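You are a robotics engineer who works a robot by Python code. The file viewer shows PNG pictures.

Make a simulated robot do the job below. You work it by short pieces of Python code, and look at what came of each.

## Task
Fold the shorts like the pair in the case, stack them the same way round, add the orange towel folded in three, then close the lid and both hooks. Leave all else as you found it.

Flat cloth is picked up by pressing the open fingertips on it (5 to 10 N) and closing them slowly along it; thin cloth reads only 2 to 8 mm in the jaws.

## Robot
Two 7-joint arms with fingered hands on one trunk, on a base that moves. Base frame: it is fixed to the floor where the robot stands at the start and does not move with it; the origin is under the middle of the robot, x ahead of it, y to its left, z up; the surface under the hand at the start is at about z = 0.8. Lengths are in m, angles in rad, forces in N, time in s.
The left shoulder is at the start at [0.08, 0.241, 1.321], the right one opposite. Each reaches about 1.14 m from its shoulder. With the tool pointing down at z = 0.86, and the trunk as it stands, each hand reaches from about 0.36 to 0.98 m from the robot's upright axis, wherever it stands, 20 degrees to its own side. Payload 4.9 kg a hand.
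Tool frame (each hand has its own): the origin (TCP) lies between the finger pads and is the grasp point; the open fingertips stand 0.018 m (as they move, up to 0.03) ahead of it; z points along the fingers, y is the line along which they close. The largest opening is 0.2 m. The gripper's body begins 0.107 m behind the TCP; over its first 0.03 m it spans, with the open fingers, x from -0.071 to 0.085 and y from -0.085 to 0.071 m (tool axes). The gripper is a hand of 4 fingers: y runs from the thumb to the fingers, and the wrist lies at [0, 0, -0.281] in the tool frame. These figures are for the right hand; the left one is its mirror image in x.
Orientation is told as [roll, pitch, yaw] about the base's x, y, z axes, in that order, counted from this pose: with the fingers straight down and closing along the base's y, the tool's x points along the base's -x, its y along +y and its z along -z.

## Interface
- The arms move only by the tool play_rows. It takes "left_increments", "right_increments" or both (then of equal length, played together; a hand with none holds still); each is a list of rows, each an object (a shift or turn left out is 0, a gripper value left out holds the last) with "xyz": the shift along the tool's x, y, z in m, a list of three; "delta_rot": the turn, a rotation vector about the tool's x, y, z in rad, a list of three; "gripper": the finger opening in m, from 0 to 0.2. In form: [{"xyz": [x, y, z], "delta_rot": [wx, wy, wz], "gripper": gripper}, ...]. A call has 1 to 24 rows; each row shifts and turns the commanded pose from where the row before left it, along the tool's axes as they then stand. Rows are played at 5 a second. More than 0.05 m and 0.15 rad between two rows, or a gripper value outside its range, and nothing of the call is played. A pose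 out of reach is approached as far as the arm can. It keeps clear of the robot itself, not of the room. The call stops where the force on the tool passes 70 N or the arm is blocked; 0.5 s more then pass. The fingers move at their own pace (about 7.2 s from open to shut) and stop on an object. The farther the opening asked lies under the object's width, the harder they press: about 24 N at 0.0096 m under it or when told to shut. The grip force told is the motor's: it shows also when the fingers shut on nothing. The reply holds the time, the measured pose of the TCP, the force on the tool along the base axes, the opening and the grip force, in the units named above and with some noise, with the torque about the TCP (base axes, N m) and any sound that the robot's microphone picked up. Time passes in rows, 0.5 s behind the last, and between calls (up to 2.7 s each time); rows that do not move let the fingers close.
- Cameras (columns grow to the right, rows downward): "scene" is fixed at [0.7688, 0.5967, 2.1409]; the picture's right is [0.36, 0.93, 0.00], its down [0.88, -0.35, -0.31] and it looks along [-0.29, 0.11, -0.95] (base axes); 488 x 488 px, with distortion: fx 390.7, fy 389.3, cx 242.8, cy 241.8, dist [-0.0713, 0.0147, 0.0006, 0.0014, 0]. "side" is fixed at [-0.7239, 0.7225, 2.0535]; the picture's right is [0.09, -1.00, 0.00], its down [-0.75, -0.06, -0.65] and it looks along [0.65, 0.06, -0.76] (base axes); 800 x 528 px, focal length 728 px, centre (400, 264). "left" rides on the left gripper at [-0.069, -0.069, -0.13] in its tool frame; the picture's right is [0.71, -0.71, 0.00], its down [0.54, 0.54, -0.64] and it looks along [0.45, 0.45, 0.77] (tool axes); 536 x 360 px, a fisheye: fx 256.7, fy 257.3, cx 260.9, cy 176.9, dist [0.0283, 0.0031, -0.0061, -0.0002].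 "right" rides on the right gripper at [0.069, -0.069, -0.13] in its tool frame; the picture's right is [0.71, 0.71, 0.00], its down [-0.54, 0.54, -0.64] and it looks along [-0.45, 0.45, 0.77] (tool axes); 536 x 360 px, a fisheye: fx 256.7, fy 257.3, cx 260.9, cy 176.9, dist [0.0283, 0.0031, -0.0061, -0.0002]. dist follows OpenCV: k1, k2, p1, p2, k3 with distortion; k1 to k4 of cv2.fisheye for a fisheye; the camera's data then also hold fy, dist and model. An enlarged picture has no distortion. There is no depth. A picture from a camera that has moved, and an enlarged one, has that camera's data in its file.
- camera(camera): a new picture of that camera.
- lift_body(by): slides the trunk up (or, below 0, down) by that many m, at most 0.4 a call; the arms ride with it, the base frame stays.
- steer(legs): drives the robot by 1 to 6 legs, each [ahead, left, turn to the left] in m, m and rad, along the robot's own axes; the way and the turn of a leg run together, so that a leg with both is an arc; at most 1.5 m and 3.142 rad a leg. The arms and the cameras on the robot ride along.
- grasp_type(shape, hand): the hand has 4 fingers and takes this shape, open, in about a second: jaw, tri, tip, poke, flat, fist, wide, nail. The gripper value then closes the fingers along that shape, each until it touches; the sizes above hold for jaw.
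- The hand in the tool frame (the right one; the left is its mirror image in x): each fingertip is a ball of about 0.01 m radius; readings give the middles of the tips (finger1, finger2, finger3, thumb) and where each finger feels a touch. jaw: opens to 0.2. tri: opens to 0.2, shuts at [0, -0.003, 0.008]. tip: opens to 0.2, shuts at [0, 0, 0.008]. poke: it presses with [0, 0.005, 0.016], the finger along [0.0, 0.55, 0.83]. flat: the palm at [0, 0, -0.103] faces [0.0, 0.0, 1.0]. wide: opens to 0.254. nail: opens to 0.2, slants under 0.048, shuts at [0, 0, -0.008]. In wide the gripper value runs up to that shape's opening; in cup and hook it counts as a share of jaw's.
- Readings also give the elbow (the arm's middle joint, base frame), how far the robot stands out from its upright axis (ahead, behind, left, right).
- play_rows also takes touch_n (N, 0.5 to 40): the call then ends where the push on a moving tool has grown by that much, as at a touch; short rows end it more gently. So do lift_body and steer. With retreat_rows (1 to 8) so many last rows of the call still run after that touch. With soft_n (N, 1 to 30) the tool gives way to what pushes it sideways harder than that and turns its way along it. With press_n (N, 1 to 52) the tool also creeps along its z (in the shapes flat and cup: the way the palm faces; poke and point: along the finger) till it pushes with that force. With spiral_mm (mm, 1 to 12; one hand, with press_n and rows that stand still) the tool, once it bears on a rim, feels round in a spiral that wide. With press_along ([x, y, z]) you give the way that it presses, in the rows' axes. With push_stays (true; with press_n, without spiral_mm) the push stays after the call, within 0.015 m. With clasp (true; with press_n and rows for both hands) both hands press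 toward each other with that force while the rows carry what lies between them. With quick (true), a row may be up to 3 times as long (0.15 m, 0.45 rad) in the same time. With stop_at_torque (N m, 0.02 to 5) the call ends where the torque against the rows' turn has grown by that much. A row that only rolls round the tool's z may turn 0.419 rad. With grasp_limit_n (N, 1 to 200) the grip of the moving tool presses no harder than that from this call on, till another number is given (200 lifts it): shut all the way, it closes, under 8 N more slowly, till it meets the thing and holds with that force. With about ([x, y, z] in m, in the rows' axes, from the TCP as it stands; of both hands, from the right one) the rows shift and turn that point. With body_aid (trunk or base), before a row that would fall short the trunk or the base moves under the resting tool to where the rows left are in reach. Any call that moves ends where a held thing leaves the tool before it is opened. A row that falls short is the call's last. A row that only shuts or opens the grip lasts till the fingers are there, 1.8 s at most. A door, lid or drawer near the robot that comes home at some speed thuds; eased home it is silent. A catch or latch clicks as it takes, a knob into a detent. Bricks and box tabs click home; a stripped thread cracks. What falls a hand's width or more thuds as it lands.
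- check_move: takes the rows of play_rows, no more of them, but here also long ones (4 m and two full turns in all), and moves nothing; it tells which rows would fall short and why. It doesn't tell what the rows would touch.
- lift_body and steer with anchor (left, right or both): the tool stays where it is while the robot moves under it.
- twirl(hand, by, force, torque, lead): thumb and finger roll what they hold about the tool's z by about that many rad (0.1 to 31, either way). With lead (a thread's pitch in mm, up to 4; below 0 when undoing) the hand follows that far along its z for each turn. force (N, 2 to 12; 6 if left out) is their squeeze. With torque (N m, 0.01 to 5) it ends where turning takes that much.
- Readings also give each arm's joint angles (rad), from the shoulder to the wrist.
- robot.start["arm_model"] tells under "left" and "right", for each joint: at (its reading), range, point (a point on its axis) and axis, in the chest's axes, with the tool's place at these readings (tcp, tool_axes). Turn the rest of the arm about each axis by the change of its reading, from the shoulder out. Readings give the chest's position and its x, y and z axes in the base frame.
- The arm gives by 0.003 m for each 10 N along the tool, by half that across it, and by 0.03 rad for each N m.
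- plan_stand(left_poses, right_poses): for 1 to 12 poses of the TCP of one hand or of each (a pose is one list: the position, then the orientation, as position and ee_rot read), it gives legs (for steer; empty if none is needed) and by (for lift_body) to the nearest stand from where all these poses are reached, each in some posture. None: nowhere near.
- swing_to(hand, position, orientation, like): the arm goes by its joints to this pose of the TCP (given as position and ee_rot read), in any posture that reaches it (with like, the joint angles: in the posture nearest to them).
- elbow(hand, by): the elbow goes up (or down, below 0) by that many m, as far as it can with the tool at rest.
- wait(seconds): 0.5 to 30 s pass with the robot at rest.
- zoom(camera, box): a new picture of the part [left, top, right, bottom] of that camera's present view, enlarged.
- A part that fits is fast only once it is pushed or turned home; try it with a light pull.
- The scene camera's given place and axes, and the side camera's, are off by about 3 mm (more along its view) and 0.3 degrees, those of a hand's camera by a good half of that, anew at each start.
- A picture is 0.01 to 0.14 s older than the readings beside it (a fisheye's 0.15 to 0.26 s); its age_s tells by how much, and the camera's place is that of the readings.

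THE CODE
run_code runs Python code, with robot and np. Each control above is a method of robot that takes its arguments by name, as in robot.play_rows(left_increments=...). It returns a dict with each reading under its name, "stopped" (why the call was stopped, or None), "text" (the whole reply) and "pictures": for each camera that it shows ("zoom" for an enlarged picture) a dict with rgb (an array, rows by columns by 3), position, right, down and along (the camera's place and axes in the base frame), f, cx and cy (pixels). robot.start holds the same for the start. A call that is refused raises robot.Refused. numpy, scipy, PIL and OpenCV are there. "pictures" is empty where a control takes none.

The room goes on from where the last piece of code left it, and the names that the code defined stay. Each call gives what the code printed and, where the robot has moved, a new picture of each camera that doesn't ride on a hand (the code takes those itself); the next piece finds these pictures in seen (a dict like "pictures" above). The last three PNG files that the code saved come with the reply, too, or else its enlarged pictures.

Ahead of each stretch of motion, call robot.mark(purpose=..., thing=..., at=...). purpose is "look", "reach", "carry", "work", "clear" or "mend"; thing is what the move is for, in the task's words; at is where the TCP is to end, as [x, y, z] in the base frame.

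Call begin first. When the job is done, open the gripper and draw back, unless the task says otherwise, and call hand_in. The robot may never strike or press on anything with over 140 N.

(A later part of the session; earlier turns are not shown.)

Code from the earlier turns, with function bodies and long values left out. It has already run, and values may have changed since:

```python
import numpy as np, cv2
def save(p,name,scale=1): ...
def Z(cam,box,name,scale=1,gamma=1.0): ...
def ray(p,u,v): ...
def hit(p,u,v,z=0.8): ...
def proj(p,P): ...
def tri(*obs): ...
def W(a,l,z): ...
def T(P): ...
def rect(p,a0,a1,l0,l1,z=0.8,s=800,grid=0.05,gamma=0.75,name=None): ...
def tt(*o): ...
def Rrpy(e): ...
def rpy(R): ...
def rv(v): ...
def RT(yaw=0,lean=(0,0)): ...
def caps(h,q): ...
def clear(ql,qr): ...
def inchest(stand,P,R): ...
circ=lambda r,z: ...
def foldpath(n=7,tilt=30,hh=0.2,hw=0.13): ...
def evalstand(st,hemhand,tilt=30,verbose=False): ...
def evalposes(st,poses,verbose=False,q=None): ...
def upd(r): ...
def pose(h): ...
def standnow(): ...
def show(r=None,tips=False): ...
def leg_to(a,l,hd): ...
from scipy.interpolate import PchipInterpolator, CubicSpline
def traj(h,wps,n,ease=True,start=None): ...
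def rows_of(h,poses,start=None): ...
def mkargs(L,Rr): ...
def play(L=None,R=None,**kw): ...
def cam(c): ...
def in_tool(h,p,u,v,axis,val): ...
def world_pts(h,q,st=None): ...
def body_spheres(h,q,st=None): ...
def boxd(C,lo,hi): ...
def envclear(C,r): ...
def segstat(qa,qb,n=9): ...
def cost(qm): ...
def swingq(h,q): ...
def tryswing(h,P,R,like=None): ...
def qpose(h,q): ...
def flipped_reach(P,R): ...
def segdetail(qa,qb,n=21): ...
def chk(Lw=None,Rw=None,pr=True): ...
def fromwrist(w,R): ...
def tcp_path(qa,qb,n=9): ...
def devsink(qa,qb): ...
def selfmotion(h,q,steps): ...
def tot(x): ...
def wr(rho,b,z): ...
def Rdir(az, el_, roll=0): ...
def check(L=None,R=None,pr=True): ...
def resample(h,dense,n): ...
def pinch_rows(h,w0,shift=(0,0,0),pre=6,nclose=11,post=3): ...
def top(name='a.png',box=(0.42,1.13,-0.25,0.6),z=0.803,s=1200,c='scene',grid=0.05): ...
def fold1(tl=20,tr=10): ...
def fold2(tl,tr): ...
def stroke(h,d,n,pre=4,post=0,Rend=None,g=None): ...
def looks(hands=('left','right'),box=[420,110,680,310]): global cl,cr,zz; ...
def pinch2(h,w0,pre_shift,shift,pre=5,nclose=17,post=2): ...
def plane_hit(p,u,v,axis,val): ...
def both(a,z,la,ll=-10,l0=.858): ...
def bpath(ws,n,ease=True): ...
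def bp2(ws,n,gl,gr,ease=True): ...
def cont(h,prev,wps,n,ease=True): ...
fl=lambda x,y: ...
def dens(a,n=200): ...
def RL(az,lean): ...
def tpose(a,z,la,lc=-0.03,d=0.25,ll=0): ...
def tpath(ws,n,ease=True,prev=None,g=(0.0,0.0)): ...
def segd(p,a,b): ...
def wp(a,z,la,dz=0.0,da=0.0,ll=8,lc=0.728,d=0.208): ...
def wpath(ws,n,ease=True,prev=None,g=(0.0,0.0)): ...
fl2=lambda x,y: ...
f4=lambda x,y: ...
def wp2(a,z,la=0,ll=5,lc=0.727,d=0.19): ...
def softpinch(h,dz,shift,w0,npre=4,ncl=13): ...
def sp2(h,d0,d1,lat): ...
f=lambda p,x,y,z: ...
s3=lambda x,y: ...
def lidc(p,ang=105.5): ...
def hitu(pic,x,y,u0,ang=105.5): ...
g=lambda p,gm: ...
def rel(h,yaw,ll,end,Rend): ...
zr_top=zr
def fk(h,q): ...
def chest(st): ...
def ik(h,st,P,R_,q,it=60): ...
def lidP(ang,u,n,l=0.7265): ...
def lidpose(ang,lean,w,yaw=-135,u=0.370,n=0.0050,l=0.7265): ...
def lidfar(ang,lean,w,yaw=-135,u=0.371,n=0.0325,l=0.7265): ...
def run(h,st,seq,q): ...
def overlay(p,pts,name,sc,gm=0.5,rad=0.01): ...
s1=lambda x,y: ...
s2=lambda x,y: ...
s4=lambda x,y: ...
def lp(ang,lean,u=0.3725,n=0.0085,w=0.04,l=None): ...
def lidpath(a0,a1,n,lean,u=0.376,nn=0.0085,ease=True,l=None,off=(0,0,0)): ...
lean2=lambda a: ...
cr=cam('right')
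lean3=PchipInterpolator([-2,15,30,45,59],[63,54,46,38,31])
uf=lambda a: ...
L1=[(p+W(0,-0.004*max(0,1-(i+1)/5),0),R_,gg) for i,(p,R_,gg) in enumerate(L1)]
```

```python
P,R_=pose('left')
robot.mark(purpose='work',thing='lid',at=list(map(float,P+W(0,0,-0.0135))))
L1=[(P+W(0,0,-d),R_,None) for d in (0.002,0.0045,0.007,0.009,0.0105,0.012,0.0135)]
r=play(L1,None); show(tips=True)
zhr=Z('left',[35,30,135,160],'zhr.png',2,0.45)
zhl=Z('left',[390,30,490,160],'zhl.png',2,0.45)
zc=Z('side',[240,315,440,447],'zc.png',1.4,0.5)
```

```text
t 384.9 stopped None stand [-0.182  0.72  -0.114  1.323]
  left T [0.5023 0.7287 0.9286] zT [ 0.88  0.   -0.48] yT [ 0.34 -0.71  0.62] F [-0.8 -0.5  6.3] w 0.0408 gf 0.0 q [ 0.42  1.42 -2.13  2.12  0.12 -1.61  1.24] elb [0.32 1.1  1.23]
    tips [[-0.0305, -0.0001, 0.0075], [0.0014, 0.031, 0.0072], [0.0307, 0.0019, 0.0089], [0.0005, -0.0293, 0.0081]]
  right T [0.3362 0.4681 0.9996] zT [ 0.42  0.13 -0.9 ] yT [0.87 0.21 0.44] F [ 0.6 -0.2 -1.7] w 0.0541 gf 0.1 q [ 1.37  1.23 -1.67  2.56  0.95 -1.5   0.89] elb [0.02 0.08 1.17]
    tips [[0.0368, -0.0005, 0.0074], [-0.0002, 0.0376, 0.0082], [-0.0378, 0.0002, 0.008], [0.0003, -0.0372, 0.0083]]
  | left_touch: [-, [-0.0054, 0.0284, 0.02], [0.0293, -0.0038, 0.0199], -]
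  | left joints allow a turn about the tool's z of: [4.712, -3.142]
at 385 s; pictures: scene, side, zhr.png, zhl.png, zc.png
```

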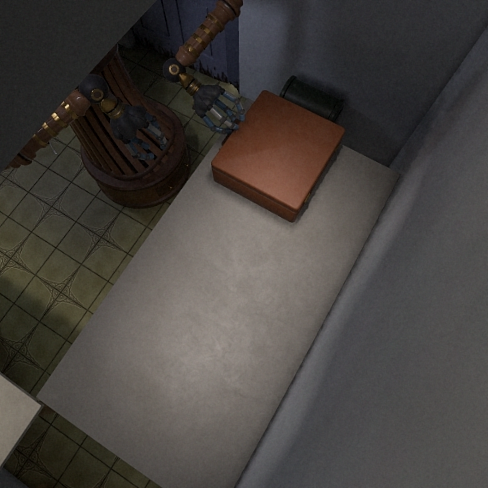

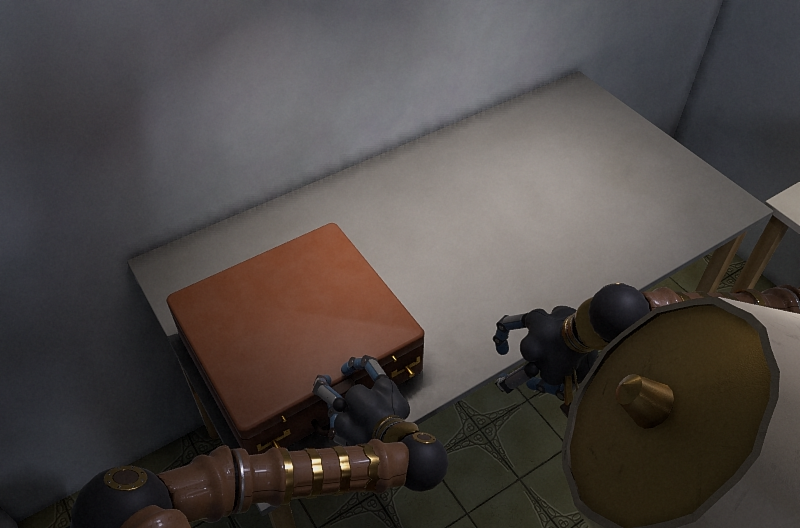

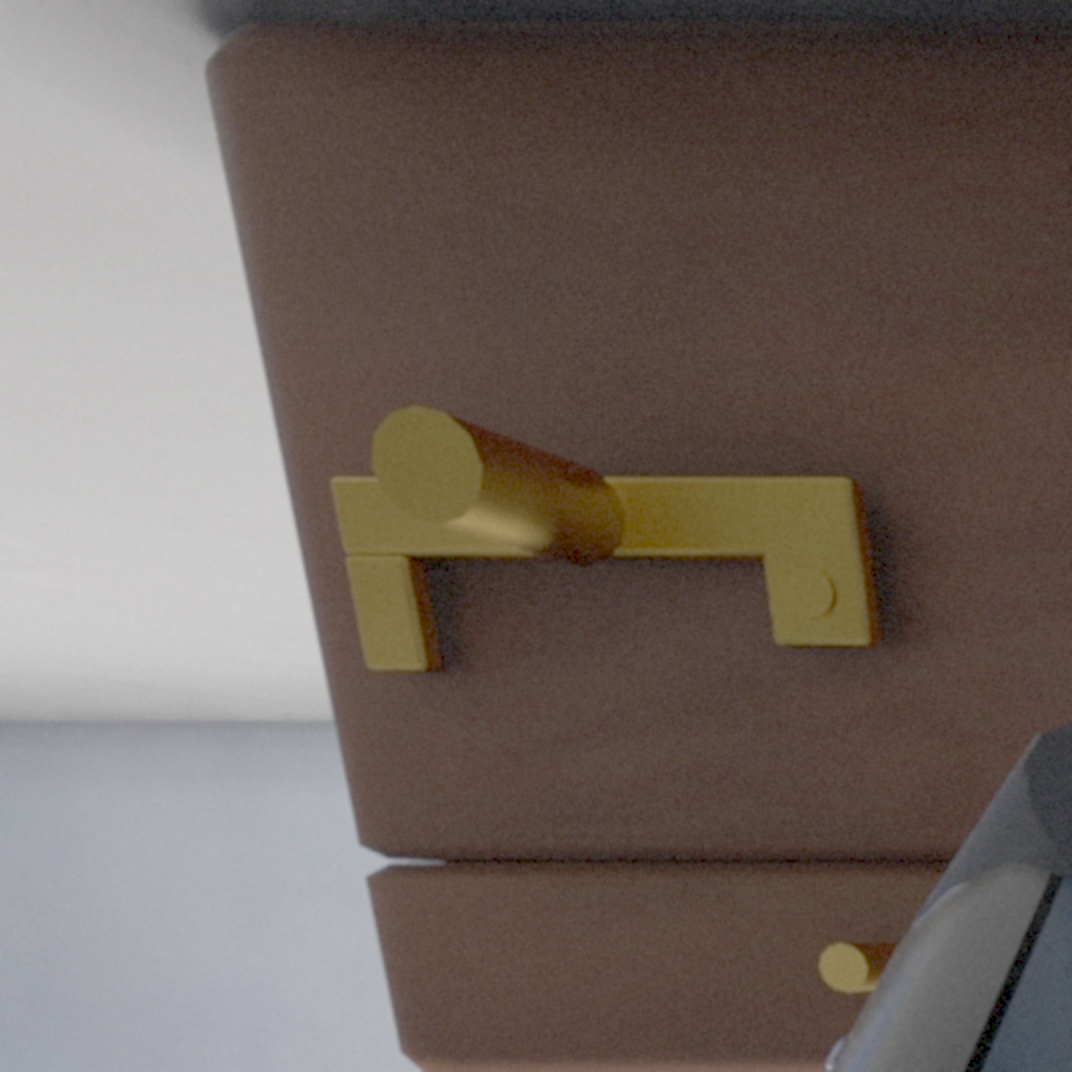

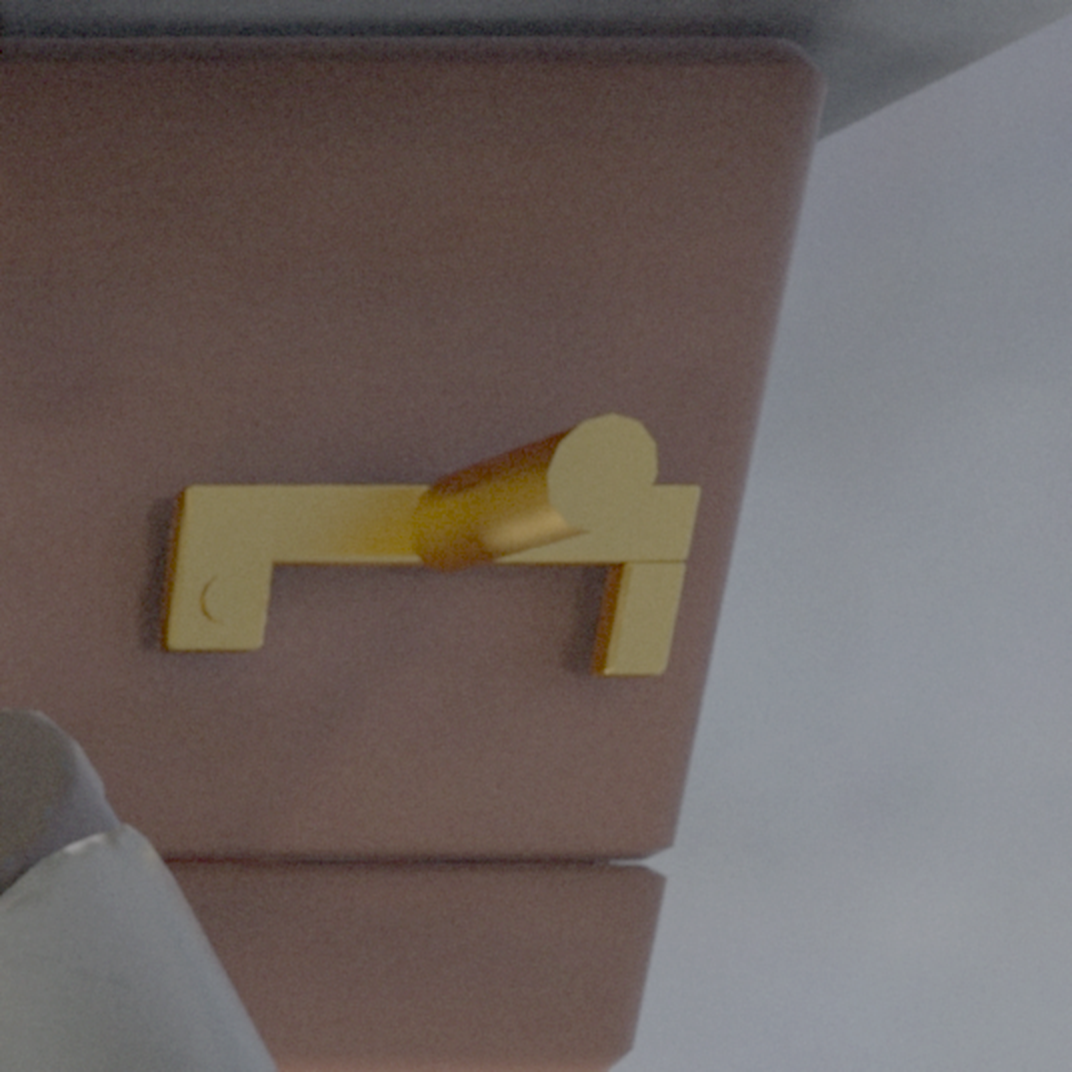

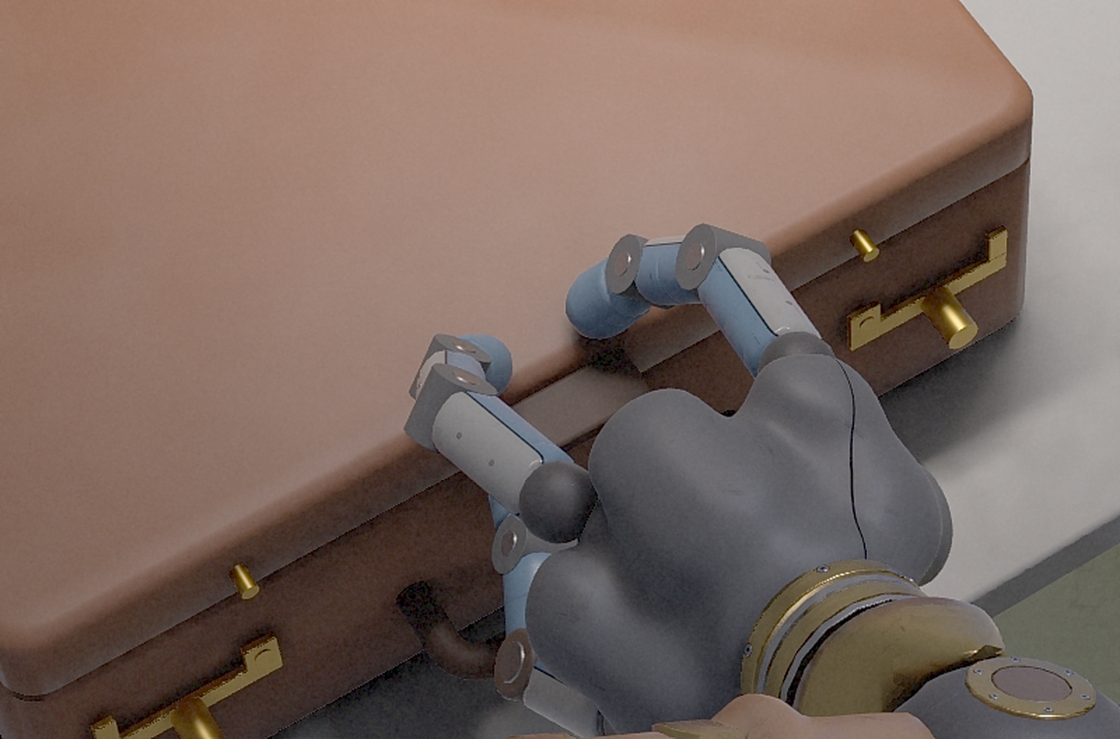

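```python
def hitA(p,x,y,A):
    o,d=ray(p,x,y); o=T(o); d=T(d); return (o+d*(A-o[0])/d[0]).round(4)
print(T(np.array(zhr['position'])))
c=lambda x,y:(zc,x/1.4,y/1.4)
for nm,p,x,y,A,o in [('R pivot',zhr,812,592,0.5065,c(868,324)),('R knob end',zhr,427,465,0.489,c(963,335)),('R knob base',zhr,577,518,0.5075,None),('R pin',zhr,843,967,0.502,c(870,253)),('R barb in',zhr,415,560,0.5075,None),('R barb tip',zhr,428,668,0.5075,None),('R arm end',zhr,331,478,0.5075,None),('R rim',zhr,700,860,0.512,None),('R bottom',zhr,700,28,0.513,None),
   ('L pivot',zhl,226,598,0.5065,c(264,657)),('L knob end',zhl,602,475,0.489,None),('L knob base',zhl,455,524,0.5075,None),('L barb in',zhl,622,565,0.5075,None),('L arm end',zhl,700,487,0.5075,None),('L rim',zhl,400,860,0.512,None)]:
    print(nm,hitA(p,x/2,y/2,A), tt((p,x/2,y/2),o) if o else '')
print('R pivot w/ top view',tt((zhr,812/2,592/2),(zr_top,160/2,167/2)),'knob',tt((zhr,427/2,465/2),(zr_top,38/2,65/2)),'L pivot',tt((zhl,226/2,598/2),(zr_top,988/2,157/2)))
print('knob dia',hitA(zhr,415/2,406/2,0.489),hitA(zhr,438/2,523/2,0.489))
```

```text
[0.3404 0.7284 0.9052]
R pivot [0.5065 0.6139 0.8687] (array([0.5069, 0.6141, 0.8687]), array([0.0004, 0.0004]))
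R knob end [0.489  0.5863 0.8597] (array([0.4902, 0.586 , 0.8595]), array([0.0006, 0.0006]))
R knob base [0.5075 0.5857 0.86  ] 
R pin [0.502  0.6145 0.914 ] (array([0.5049, 0.6136, 0.9142]), array([0.001, 0.001]))
R barb in [0.5075 0.565  0.8647] 
R barb tip [0.5075 0.564  0.8773] 
R arm end [0.5075 0.5567 0.8554] 
R rim [0.512  0.5906 0.9006] 
R bottom [0.513  0.6051 0.8048] 
L pivot [0.5065 0.842  0.8688] (array([0.5077, 0.8437, 0.8681]), array([0.0008, 0.0008]))
L knob end [0.489  0.8697 0.8599] 
L knob base [0.5075 0.8701 0.8599] 
L barb in [0.5075 0.8919 0.8647] 
L arm end [0.5075 0.8998 0.8556] 
L rim [0.512  0.8739 0.9008] 
R pivot w/ top view (array([0.5071, 0.6134, 0.8685]), array([0.0001, 0.0001])) knob (array([0.4895, 0.5857, 0.8595]), array([0.0001, 0.0001])) L pivot (array([0.5054, 0.8415, 0.8692]), array([0.0003, 0.0003]))
knob dia [0.489  0.5862 0.8538] [0.489  0.5863 0.8655]
at 385 s; pictures: none, as the robot has not moved
```

```python
robot.mark(purpose='reach',thing='hooks',at=list(map(float,W(0.486,0.8635,0.842))))
P,R_=pose('left')
RH=RT(-90,(-52,0))
L1=traj('left',[(0.08,P+W(-0.003,0,0.0035),R_,None),(0.3,P+W(-0.045,0.004,0.004),R_,None),(0.65,W(0.425,0.805,0.905),RT(-112,(-56,0)),None),(1,W(0.412,0.872,0.872),RH,None)],14)
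R1=traj('right',[(0.5,W(0.37,0.50,0.93),RT(-83,(-40,-5)),None),(1,W(0.412,0.584,0.872),RH,None)],14)
if check(L1,R1):
    r=play(L1,R1)
    if not r['stopped']:
        upd(robot.grasp_type(shape='poke',hand='left')); r=upd(robot.grasp_type(shape='poke',hand='right'))
    show(tips=True)
    cl=cam('left');save(g(cl,0.5),'l.png',2); cr=cam('right');save(g(cr,0.55),'r.png',2)
    zc=Z('side',[220,315,480,487],'zc.png',1.4,0.5)
```

```text
check: every row is in reach
t 392.0 stopped None stand [-0.182  0.72  -0.114  1.322]
  left T [0.4125 0.8717 0.8704] zT [ 0.78 -0.   -0.62] yT [ 0.62 -0.    0.78] F [-0.9 -1.   1.5] w 0.0 gf 0.1 q [ 0.94  1.23 -2.24  2.35 -0.06 -1.48  1.73] elb [0.17 1.27 1.15]
    tips [[-0.0335, 0.0002, -0.0379], [-0.0001, 0.0332, -0.04], [0.0338, 0.0004, -0.0385], [0.0006, 0.0004, 0.0085]]
  right T [0.4127 0.5837 0.8721] zT [ 0.79  0.   -0.62] yT [0.62 0.01 0.79] F [-0.5  0.3 -2.3] w 0.0 gf 0.1 q [ 1.24  0.78 -2.14  2.34 -0.19 -1.44  1.18] elb [0.03 0.21 0.99]
    tips [[0.0308, -0.0003, -0.0342], [0.0001, 0.0315, -0.0367], [-0.0317, -0.0004, -0.0339], [0.0, 0.0024, 0.0054]]
at 392 s; pictures: scene, side, l.png, r.png, zc.png
```

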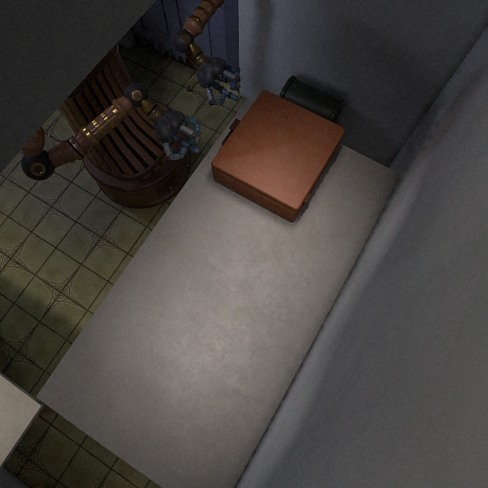

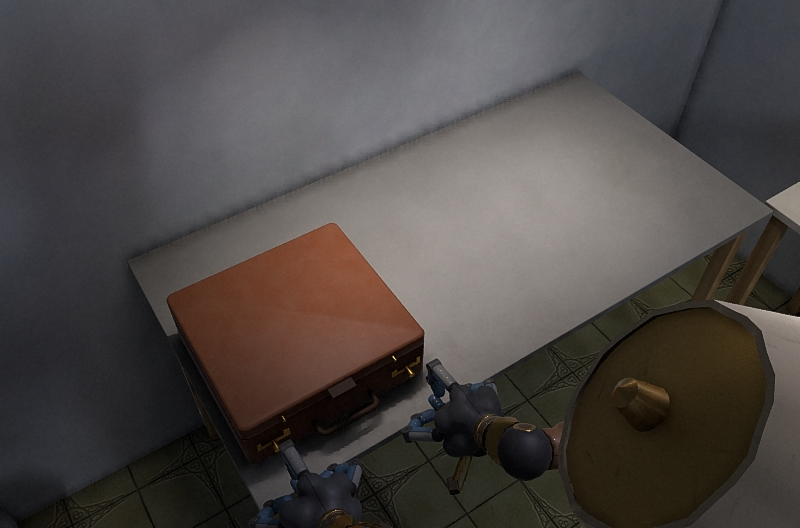

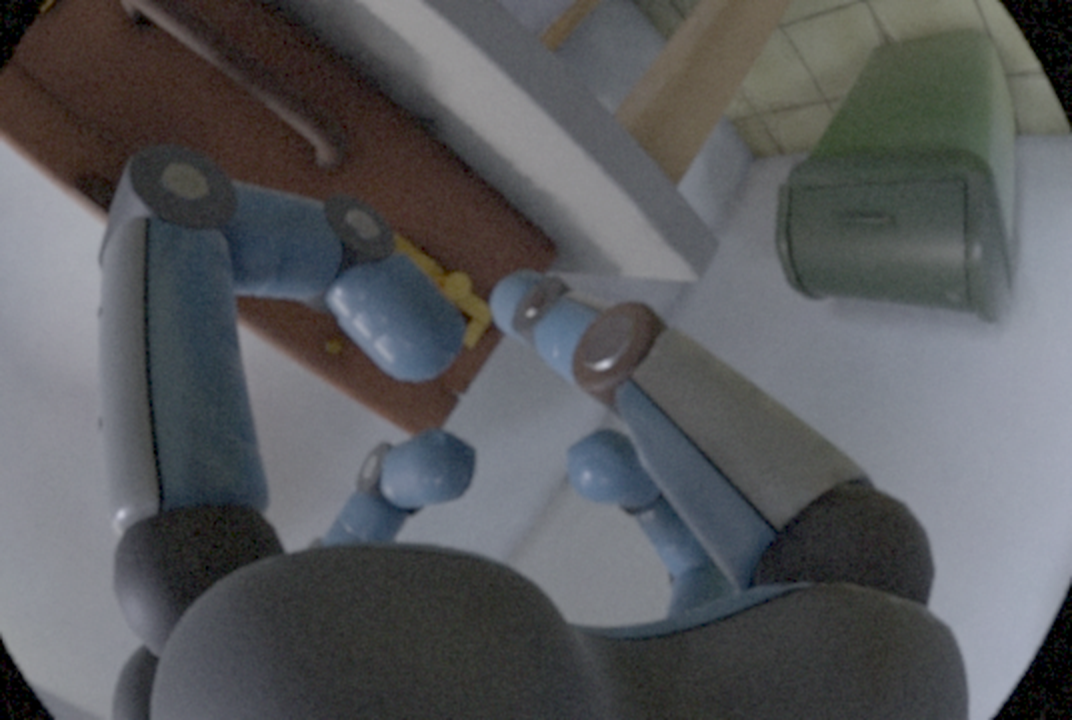

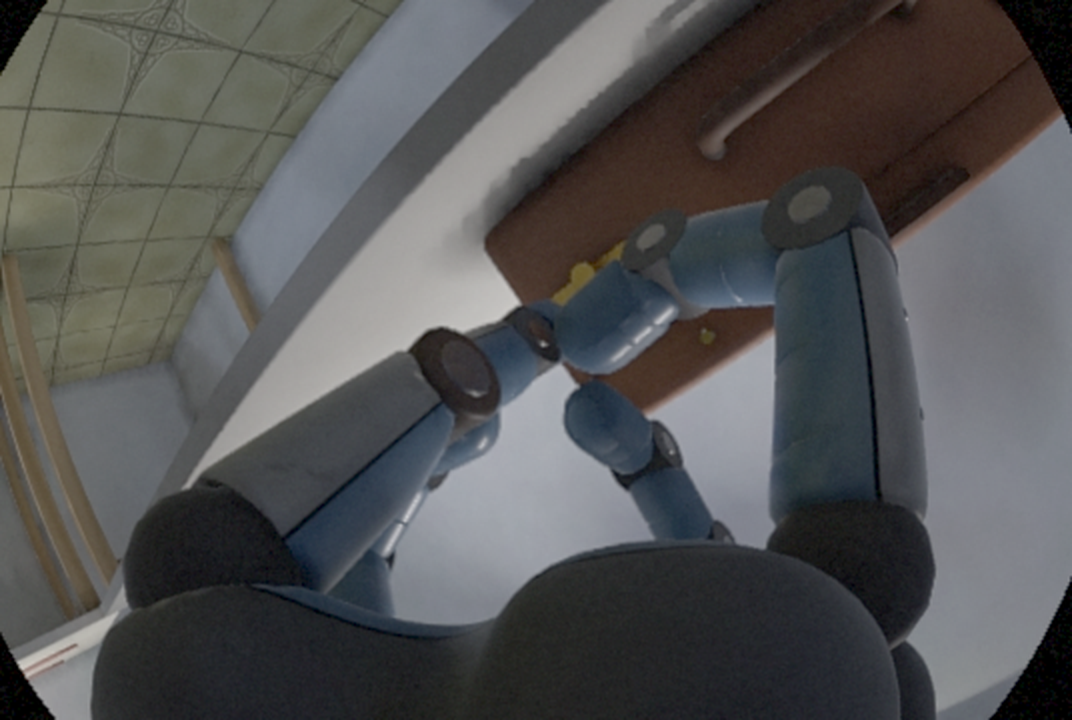

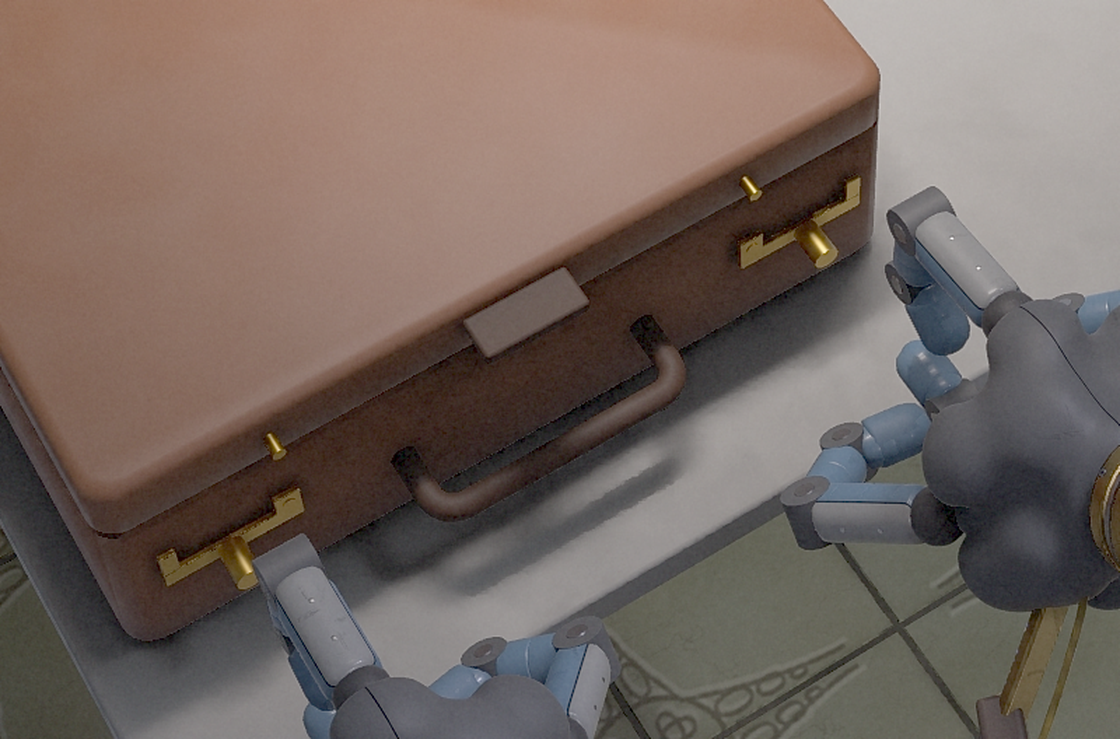

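```python
def hitL(p,x,y,L):
    o,d=ray(p,x,y); o=T(o); d=T(d); return (o+d*(L-o[1])/d[1])
P,R_=pose('right')
tool=lambda X:(R_.T@(W(*X)-P)).round(4)
# side finger (+L side) of the right hand: discs face up; use the right camera + side camera
print('PIP side finger',tt((zc,803/1.4,491/1.4),(cr,812/2,207/2))) 
for nm,x,y in [('PIP',903,231),('DIP',897,283)]:
    X=hitL(zc,x/1.4,y/1.4,0.5947); print(nm,X.round(4),tool(X))
# from the hand camera: finger1 lies in the tool plane y=0; its discs sit at y=-0.011
def hit_tool(p,x,y,ax,val,h):
    P,R_=pose(h); o,d=ray(p,x,y); o=R_.T@(o-P); d=R_.T@d; return (o+d*(val-o[ax])/d[ax]).round(4)
print('left f1 PIP',hit_tool(cl,184/2,180/2,1,-0.0115,'left'),'DIP',hit_tool(cl,361/2,224/2,1,-0.0105,'left'))
print('left thumb PIP',hit_tool(cl,612/2,345/2,0,-0.0115,'left'),'DIP',hit_tool(cl,540/2,303/2,0,-0.0105,'left'))
print('right f1 PIP',hit_tool(cr,808/2,205/2,1,-0.0115,'right'),'DIP',hit_tool(cr,650/2,237/2,1,-0.0105,'right'))
```

```text
PIP side finger (array([0.3838, 0.6693, 0.895 ]), array([0.0004, 0.0004]))
PIP [0.4243 0.5947 0.9745] [ 0.0105  0.0878 -0.0541]
DIP [0.4264 0.5947 0.9321] [ 0.0107  0.0557 -0.0263]
left f1 PIP [-0.0936 -0.0115 -0.0546] DIP [-0.0609 -0.0105 -0.0277]
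left thumb PIP [-0.0115 -0.0376 -0.0513] DIP [-0.0105 -0.0181 -0.0154]
right f1 PIP [ 0.0828 -0.0115 -0.0516] DIP [ 0.0522 -0.0105 -0.0236]
at 392 s; pictures: none, as the robot has not moved
```

```python
RH=RT(-90,(-66,0)); PV={'left':(0.8418,0.8688,1),'right':(0.6137,0.8686,-1)}
def hk(h,out,dz,A=0.494):
    l,z,s=PV[h]; return W(A,l+s*out,z+dz)-RH@np.array([0,0,0.008])
robot.mark(purpose='reach',thing='hooks',at=list(map(float,hk('left',0.023,-0.031))))
mk=lambda h: traj(h,[(0.65,hk(h,0.025,-0.027,0.463),RT(-90,(-64,0)),None),(1,hk(h,0.023,-0.031),RH,None)],10)
L1,R1=mk('left'),mk('right')
if check(L1,R1):
    r=play(L1,R1); show(tips=True)
    zl=Z('left',[195,90,325,220],'zl.png',2,0.45); zr=Z('right',[197,90,327,220],'zr.png',2,0.5)
    zc=Z('side',[220,315,480,487],'zc.png',1.4,0.5)
```

```text
check: every row is in reach
t 394.5 stopped None stand [-0.182  0.72  -0.114  1.323]
  left T [0.4862 0.8643 0.8408] zT [ 0.91  0.   -0.41] yT [0.41 0.   0.91] F [-1.6 -0.1  0.5] w 0.0 gf 0.0 q [ 0.88  1.15 -2.3   2.1  -0.38 -1.4   1.85] elb [0.18 1.24 1.11]
    tips [[-0.0335, 0.0002, -0.0379], [-0.0001, 0.0332, -0.04], [0.0338, 0.0004, -0.0385], [0.0006, 0.0004, 0.0085]]
  right T [0.4869 0.5909 0.8409] zT [ 0.91  0.   -0.4 ] yT [ 0.4  -0.01  0.91] F [-2.  -1.2 -0.3] w 0.0 gf 0.0 q [ 1.22  0.73 -2.17  2.09 -0.52 -1.18  1.34] elb [0.03 0.23 0.97]
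    tips [[0.0337, -0.0005, -0.0392], [0.0005, 0.034, -0.039], [-0.0343, -0.0001, -0.038], [0.0002, 0.0001, 0.0076]]
  | left joints allow a turn about the tool's z of: [5.411, -2.094]
  | right joints allow a turn about the tool's z of: [2.094, -5.411]
at 395 s; pictures: scene, side, zl.png, zr.png, zc.png
```

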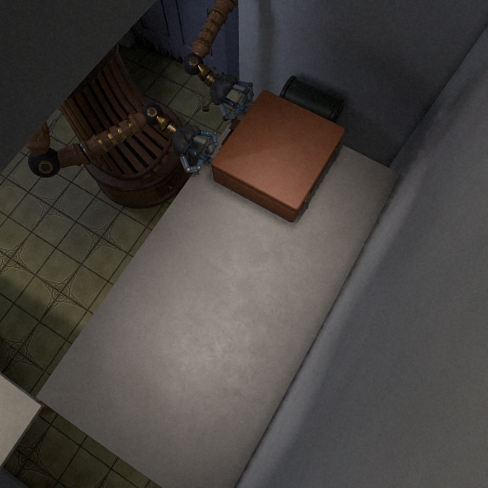

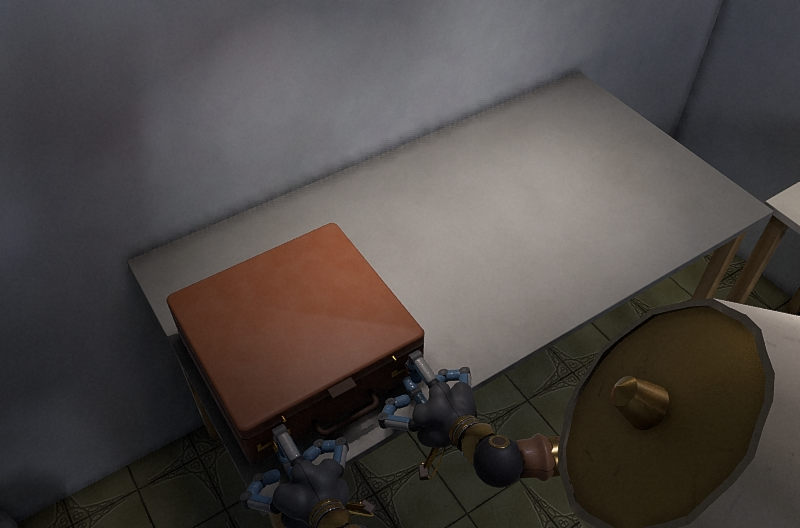

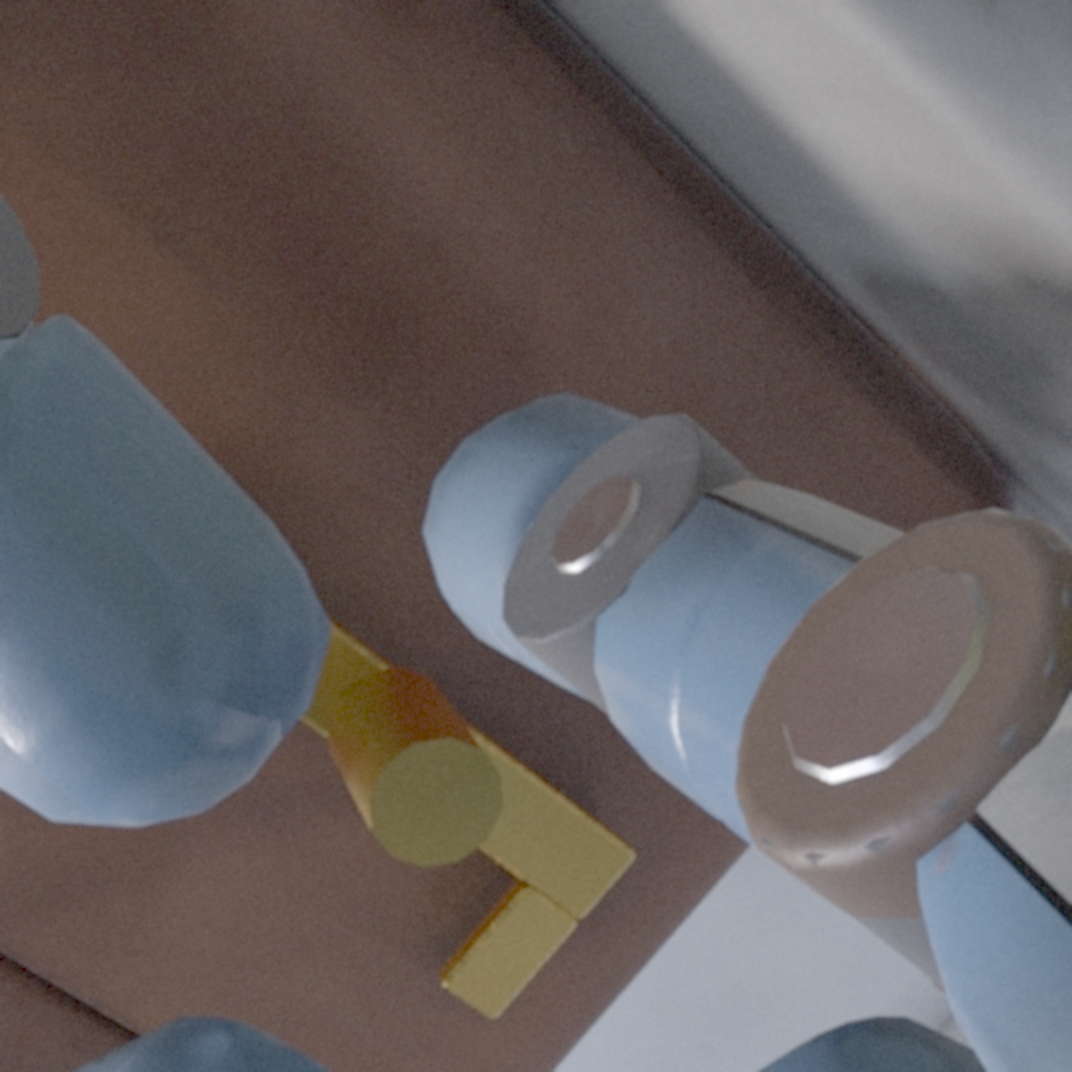

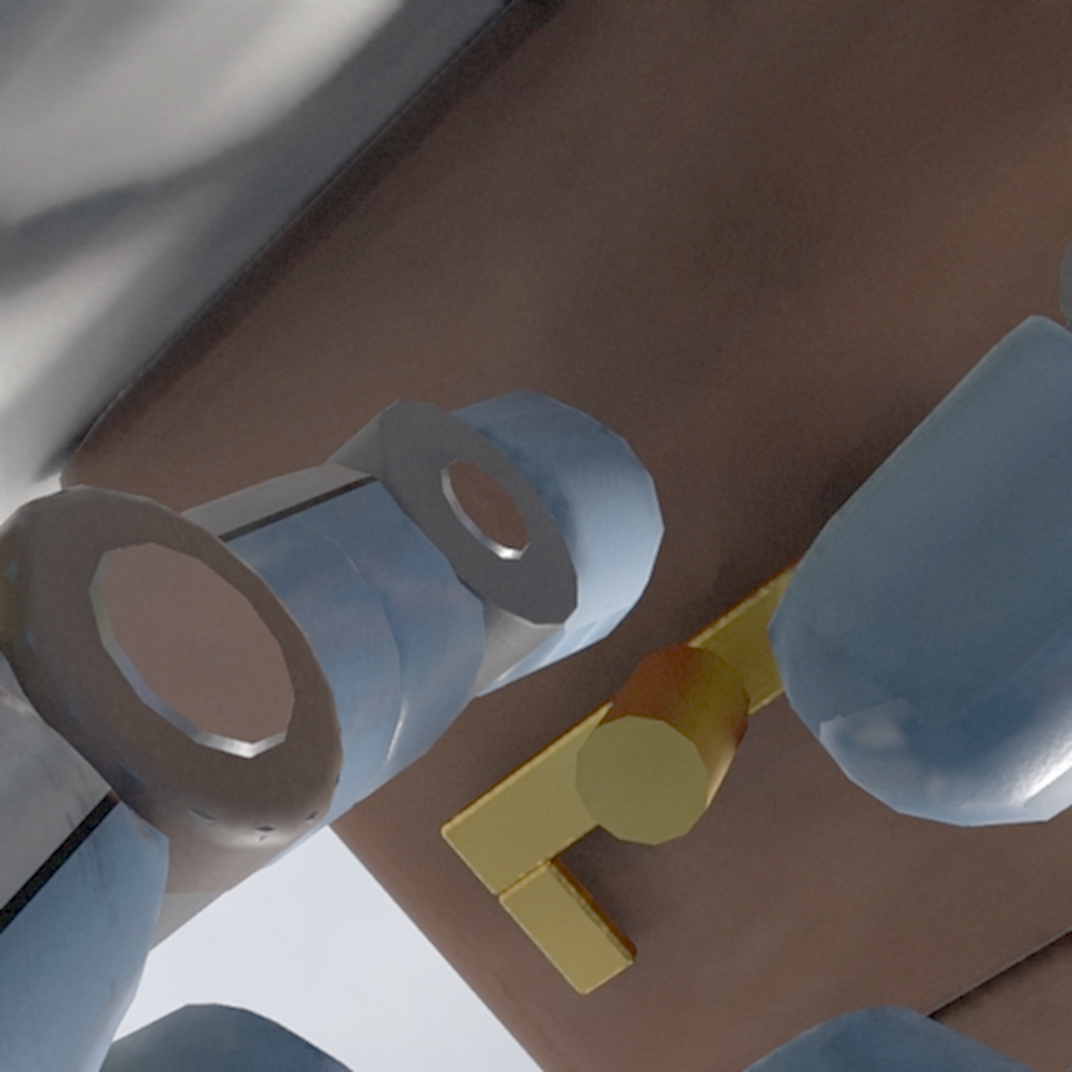

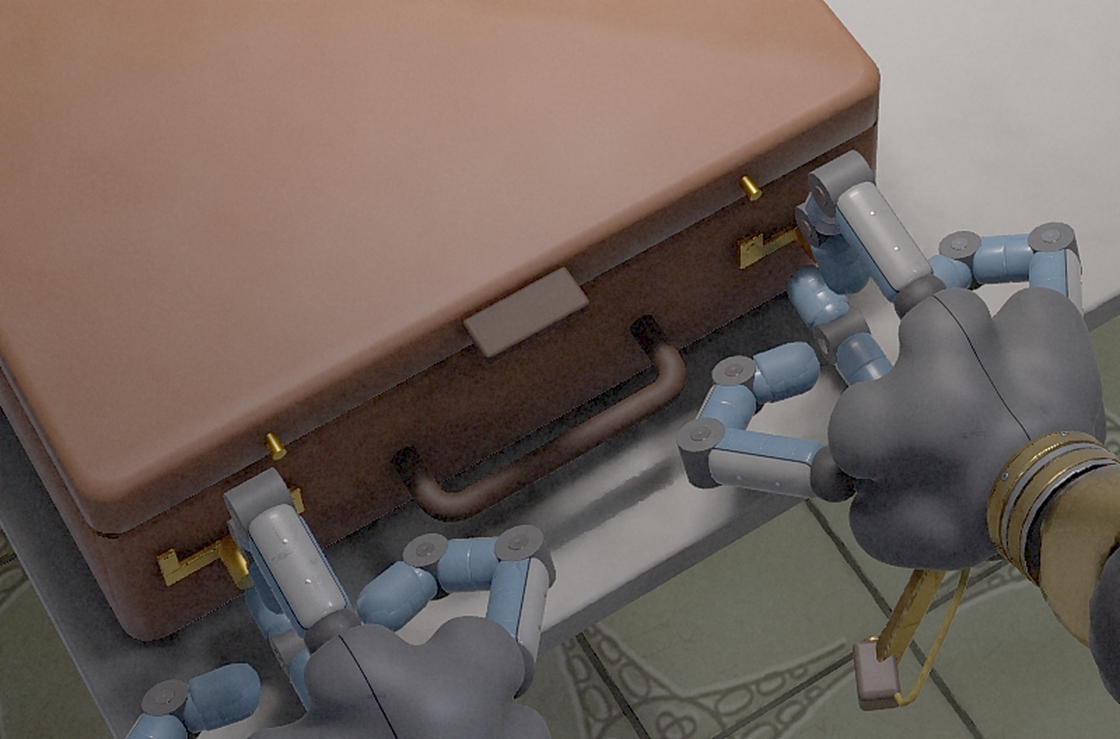

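```python
print('knob ends',hitA(zl,436/2,802/2,0.489),hitA(zr,643/2,780/2,0.489),tt((zl,436/2,802/2),(zhl,602/2,475/2)),tt((zr,643/2,780/2),(zr_top,38/2,65/2)))
def hookarc(h,a0,a1,n,A=0.4945):
    s=np.arange(1,n+1)/n; s=0.4*s+0.6*(0.5-0.5*np.cos(np.pi*s)); out=[]
    for x in s:
        a=a0+(a1-a0)*x; rad=float(np.interp(a,[-53.4,-40,20,45],[0.0386,0.0345,0.0345,0.035]))
        out.append((hk(h,rad*np.cos(np.radians(a)),rad*np.sin(np.radians(a)),A),RH,None))
    return out
L1,R1=hookarc('left',-53.4,43,16),hookarc('right',-53.4,43,16)
robot.mark(purpose='work',thing='hooks',at=list(map(float,L1[-1][0])))
if check(L1,R1):
    r=play(L1,R1); show(tips=True)
    zl=Z('left',[195,90,325,220],'zl.png',2,0.45); zr=Z('right',[197,90,327,220],'zr.png',2,0.5)
    zc=Z('side',[220,315,480,487],'zc.png',1.4,0.5)
```

```text
knob ends [0.489  0.8695 0.8589] [0.489  0.5877 0.8576] (array([0.4901, 0.8704, 0.8594]), array([0.0004, 0.0004])) (array([0.4898, 0.5864, 0.8578]), array([0.0008, 0.0008]))
check: every row is in reach
t 398.2 stopped None stand [-0.182  0.72  -0.114  1.322]
  left T [0.4872 0.8679 0.8962] zT [ 0.91 -0.   -0.41] yT [ 0.41 -0.    0.91] F [-2.5  1.3  1.9] w 0.0 gf 0.0 q [ 0.89  1.22 -2.24  2.21 -0.3  -1.44  1.8 ] elb [0.18 1.26 1.14]
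    tips [[-0.0335, 0.0002, -0.0379], [-0.0001, 0.0332, -0.04], [0.0338, 0.0004, -0.0385], [0.0006, 0.0004, 0.0085]]
  right T [0.487  0.5877 0.8952] zT [ 0.91 -0.   -0.41] yT [0.41 0.   0.91] F [-0.1 -0.9 -0.3] w 0.0 gf 0.1 q [ 1.19  0.76 -2.09  2.2  -0.43 -1.26  1.25] elb [0.04 0.22 0.98]
    tips [[0.0337, -0.0005, -0.0392], [0.0005, 0.034, -0.039], [-0.0343, -0.0001, -0.038], [0.0002, 0.0001, 0.0076]]
  | left_touch: [-, -, -, [-0.0081, 0.0023, 0.0074]]
  | right_touch: [-, -, -, [0.0089, 0.0019, 0.0072]]
  | left joints allow a turn about the tool's z of: [5.411, -2.269]
  | right joints allow a turn about the tool's z of: [2.269, -5.411]
at 398 s; pictures: scene, side, zl.png, zr.png, zc.png
```

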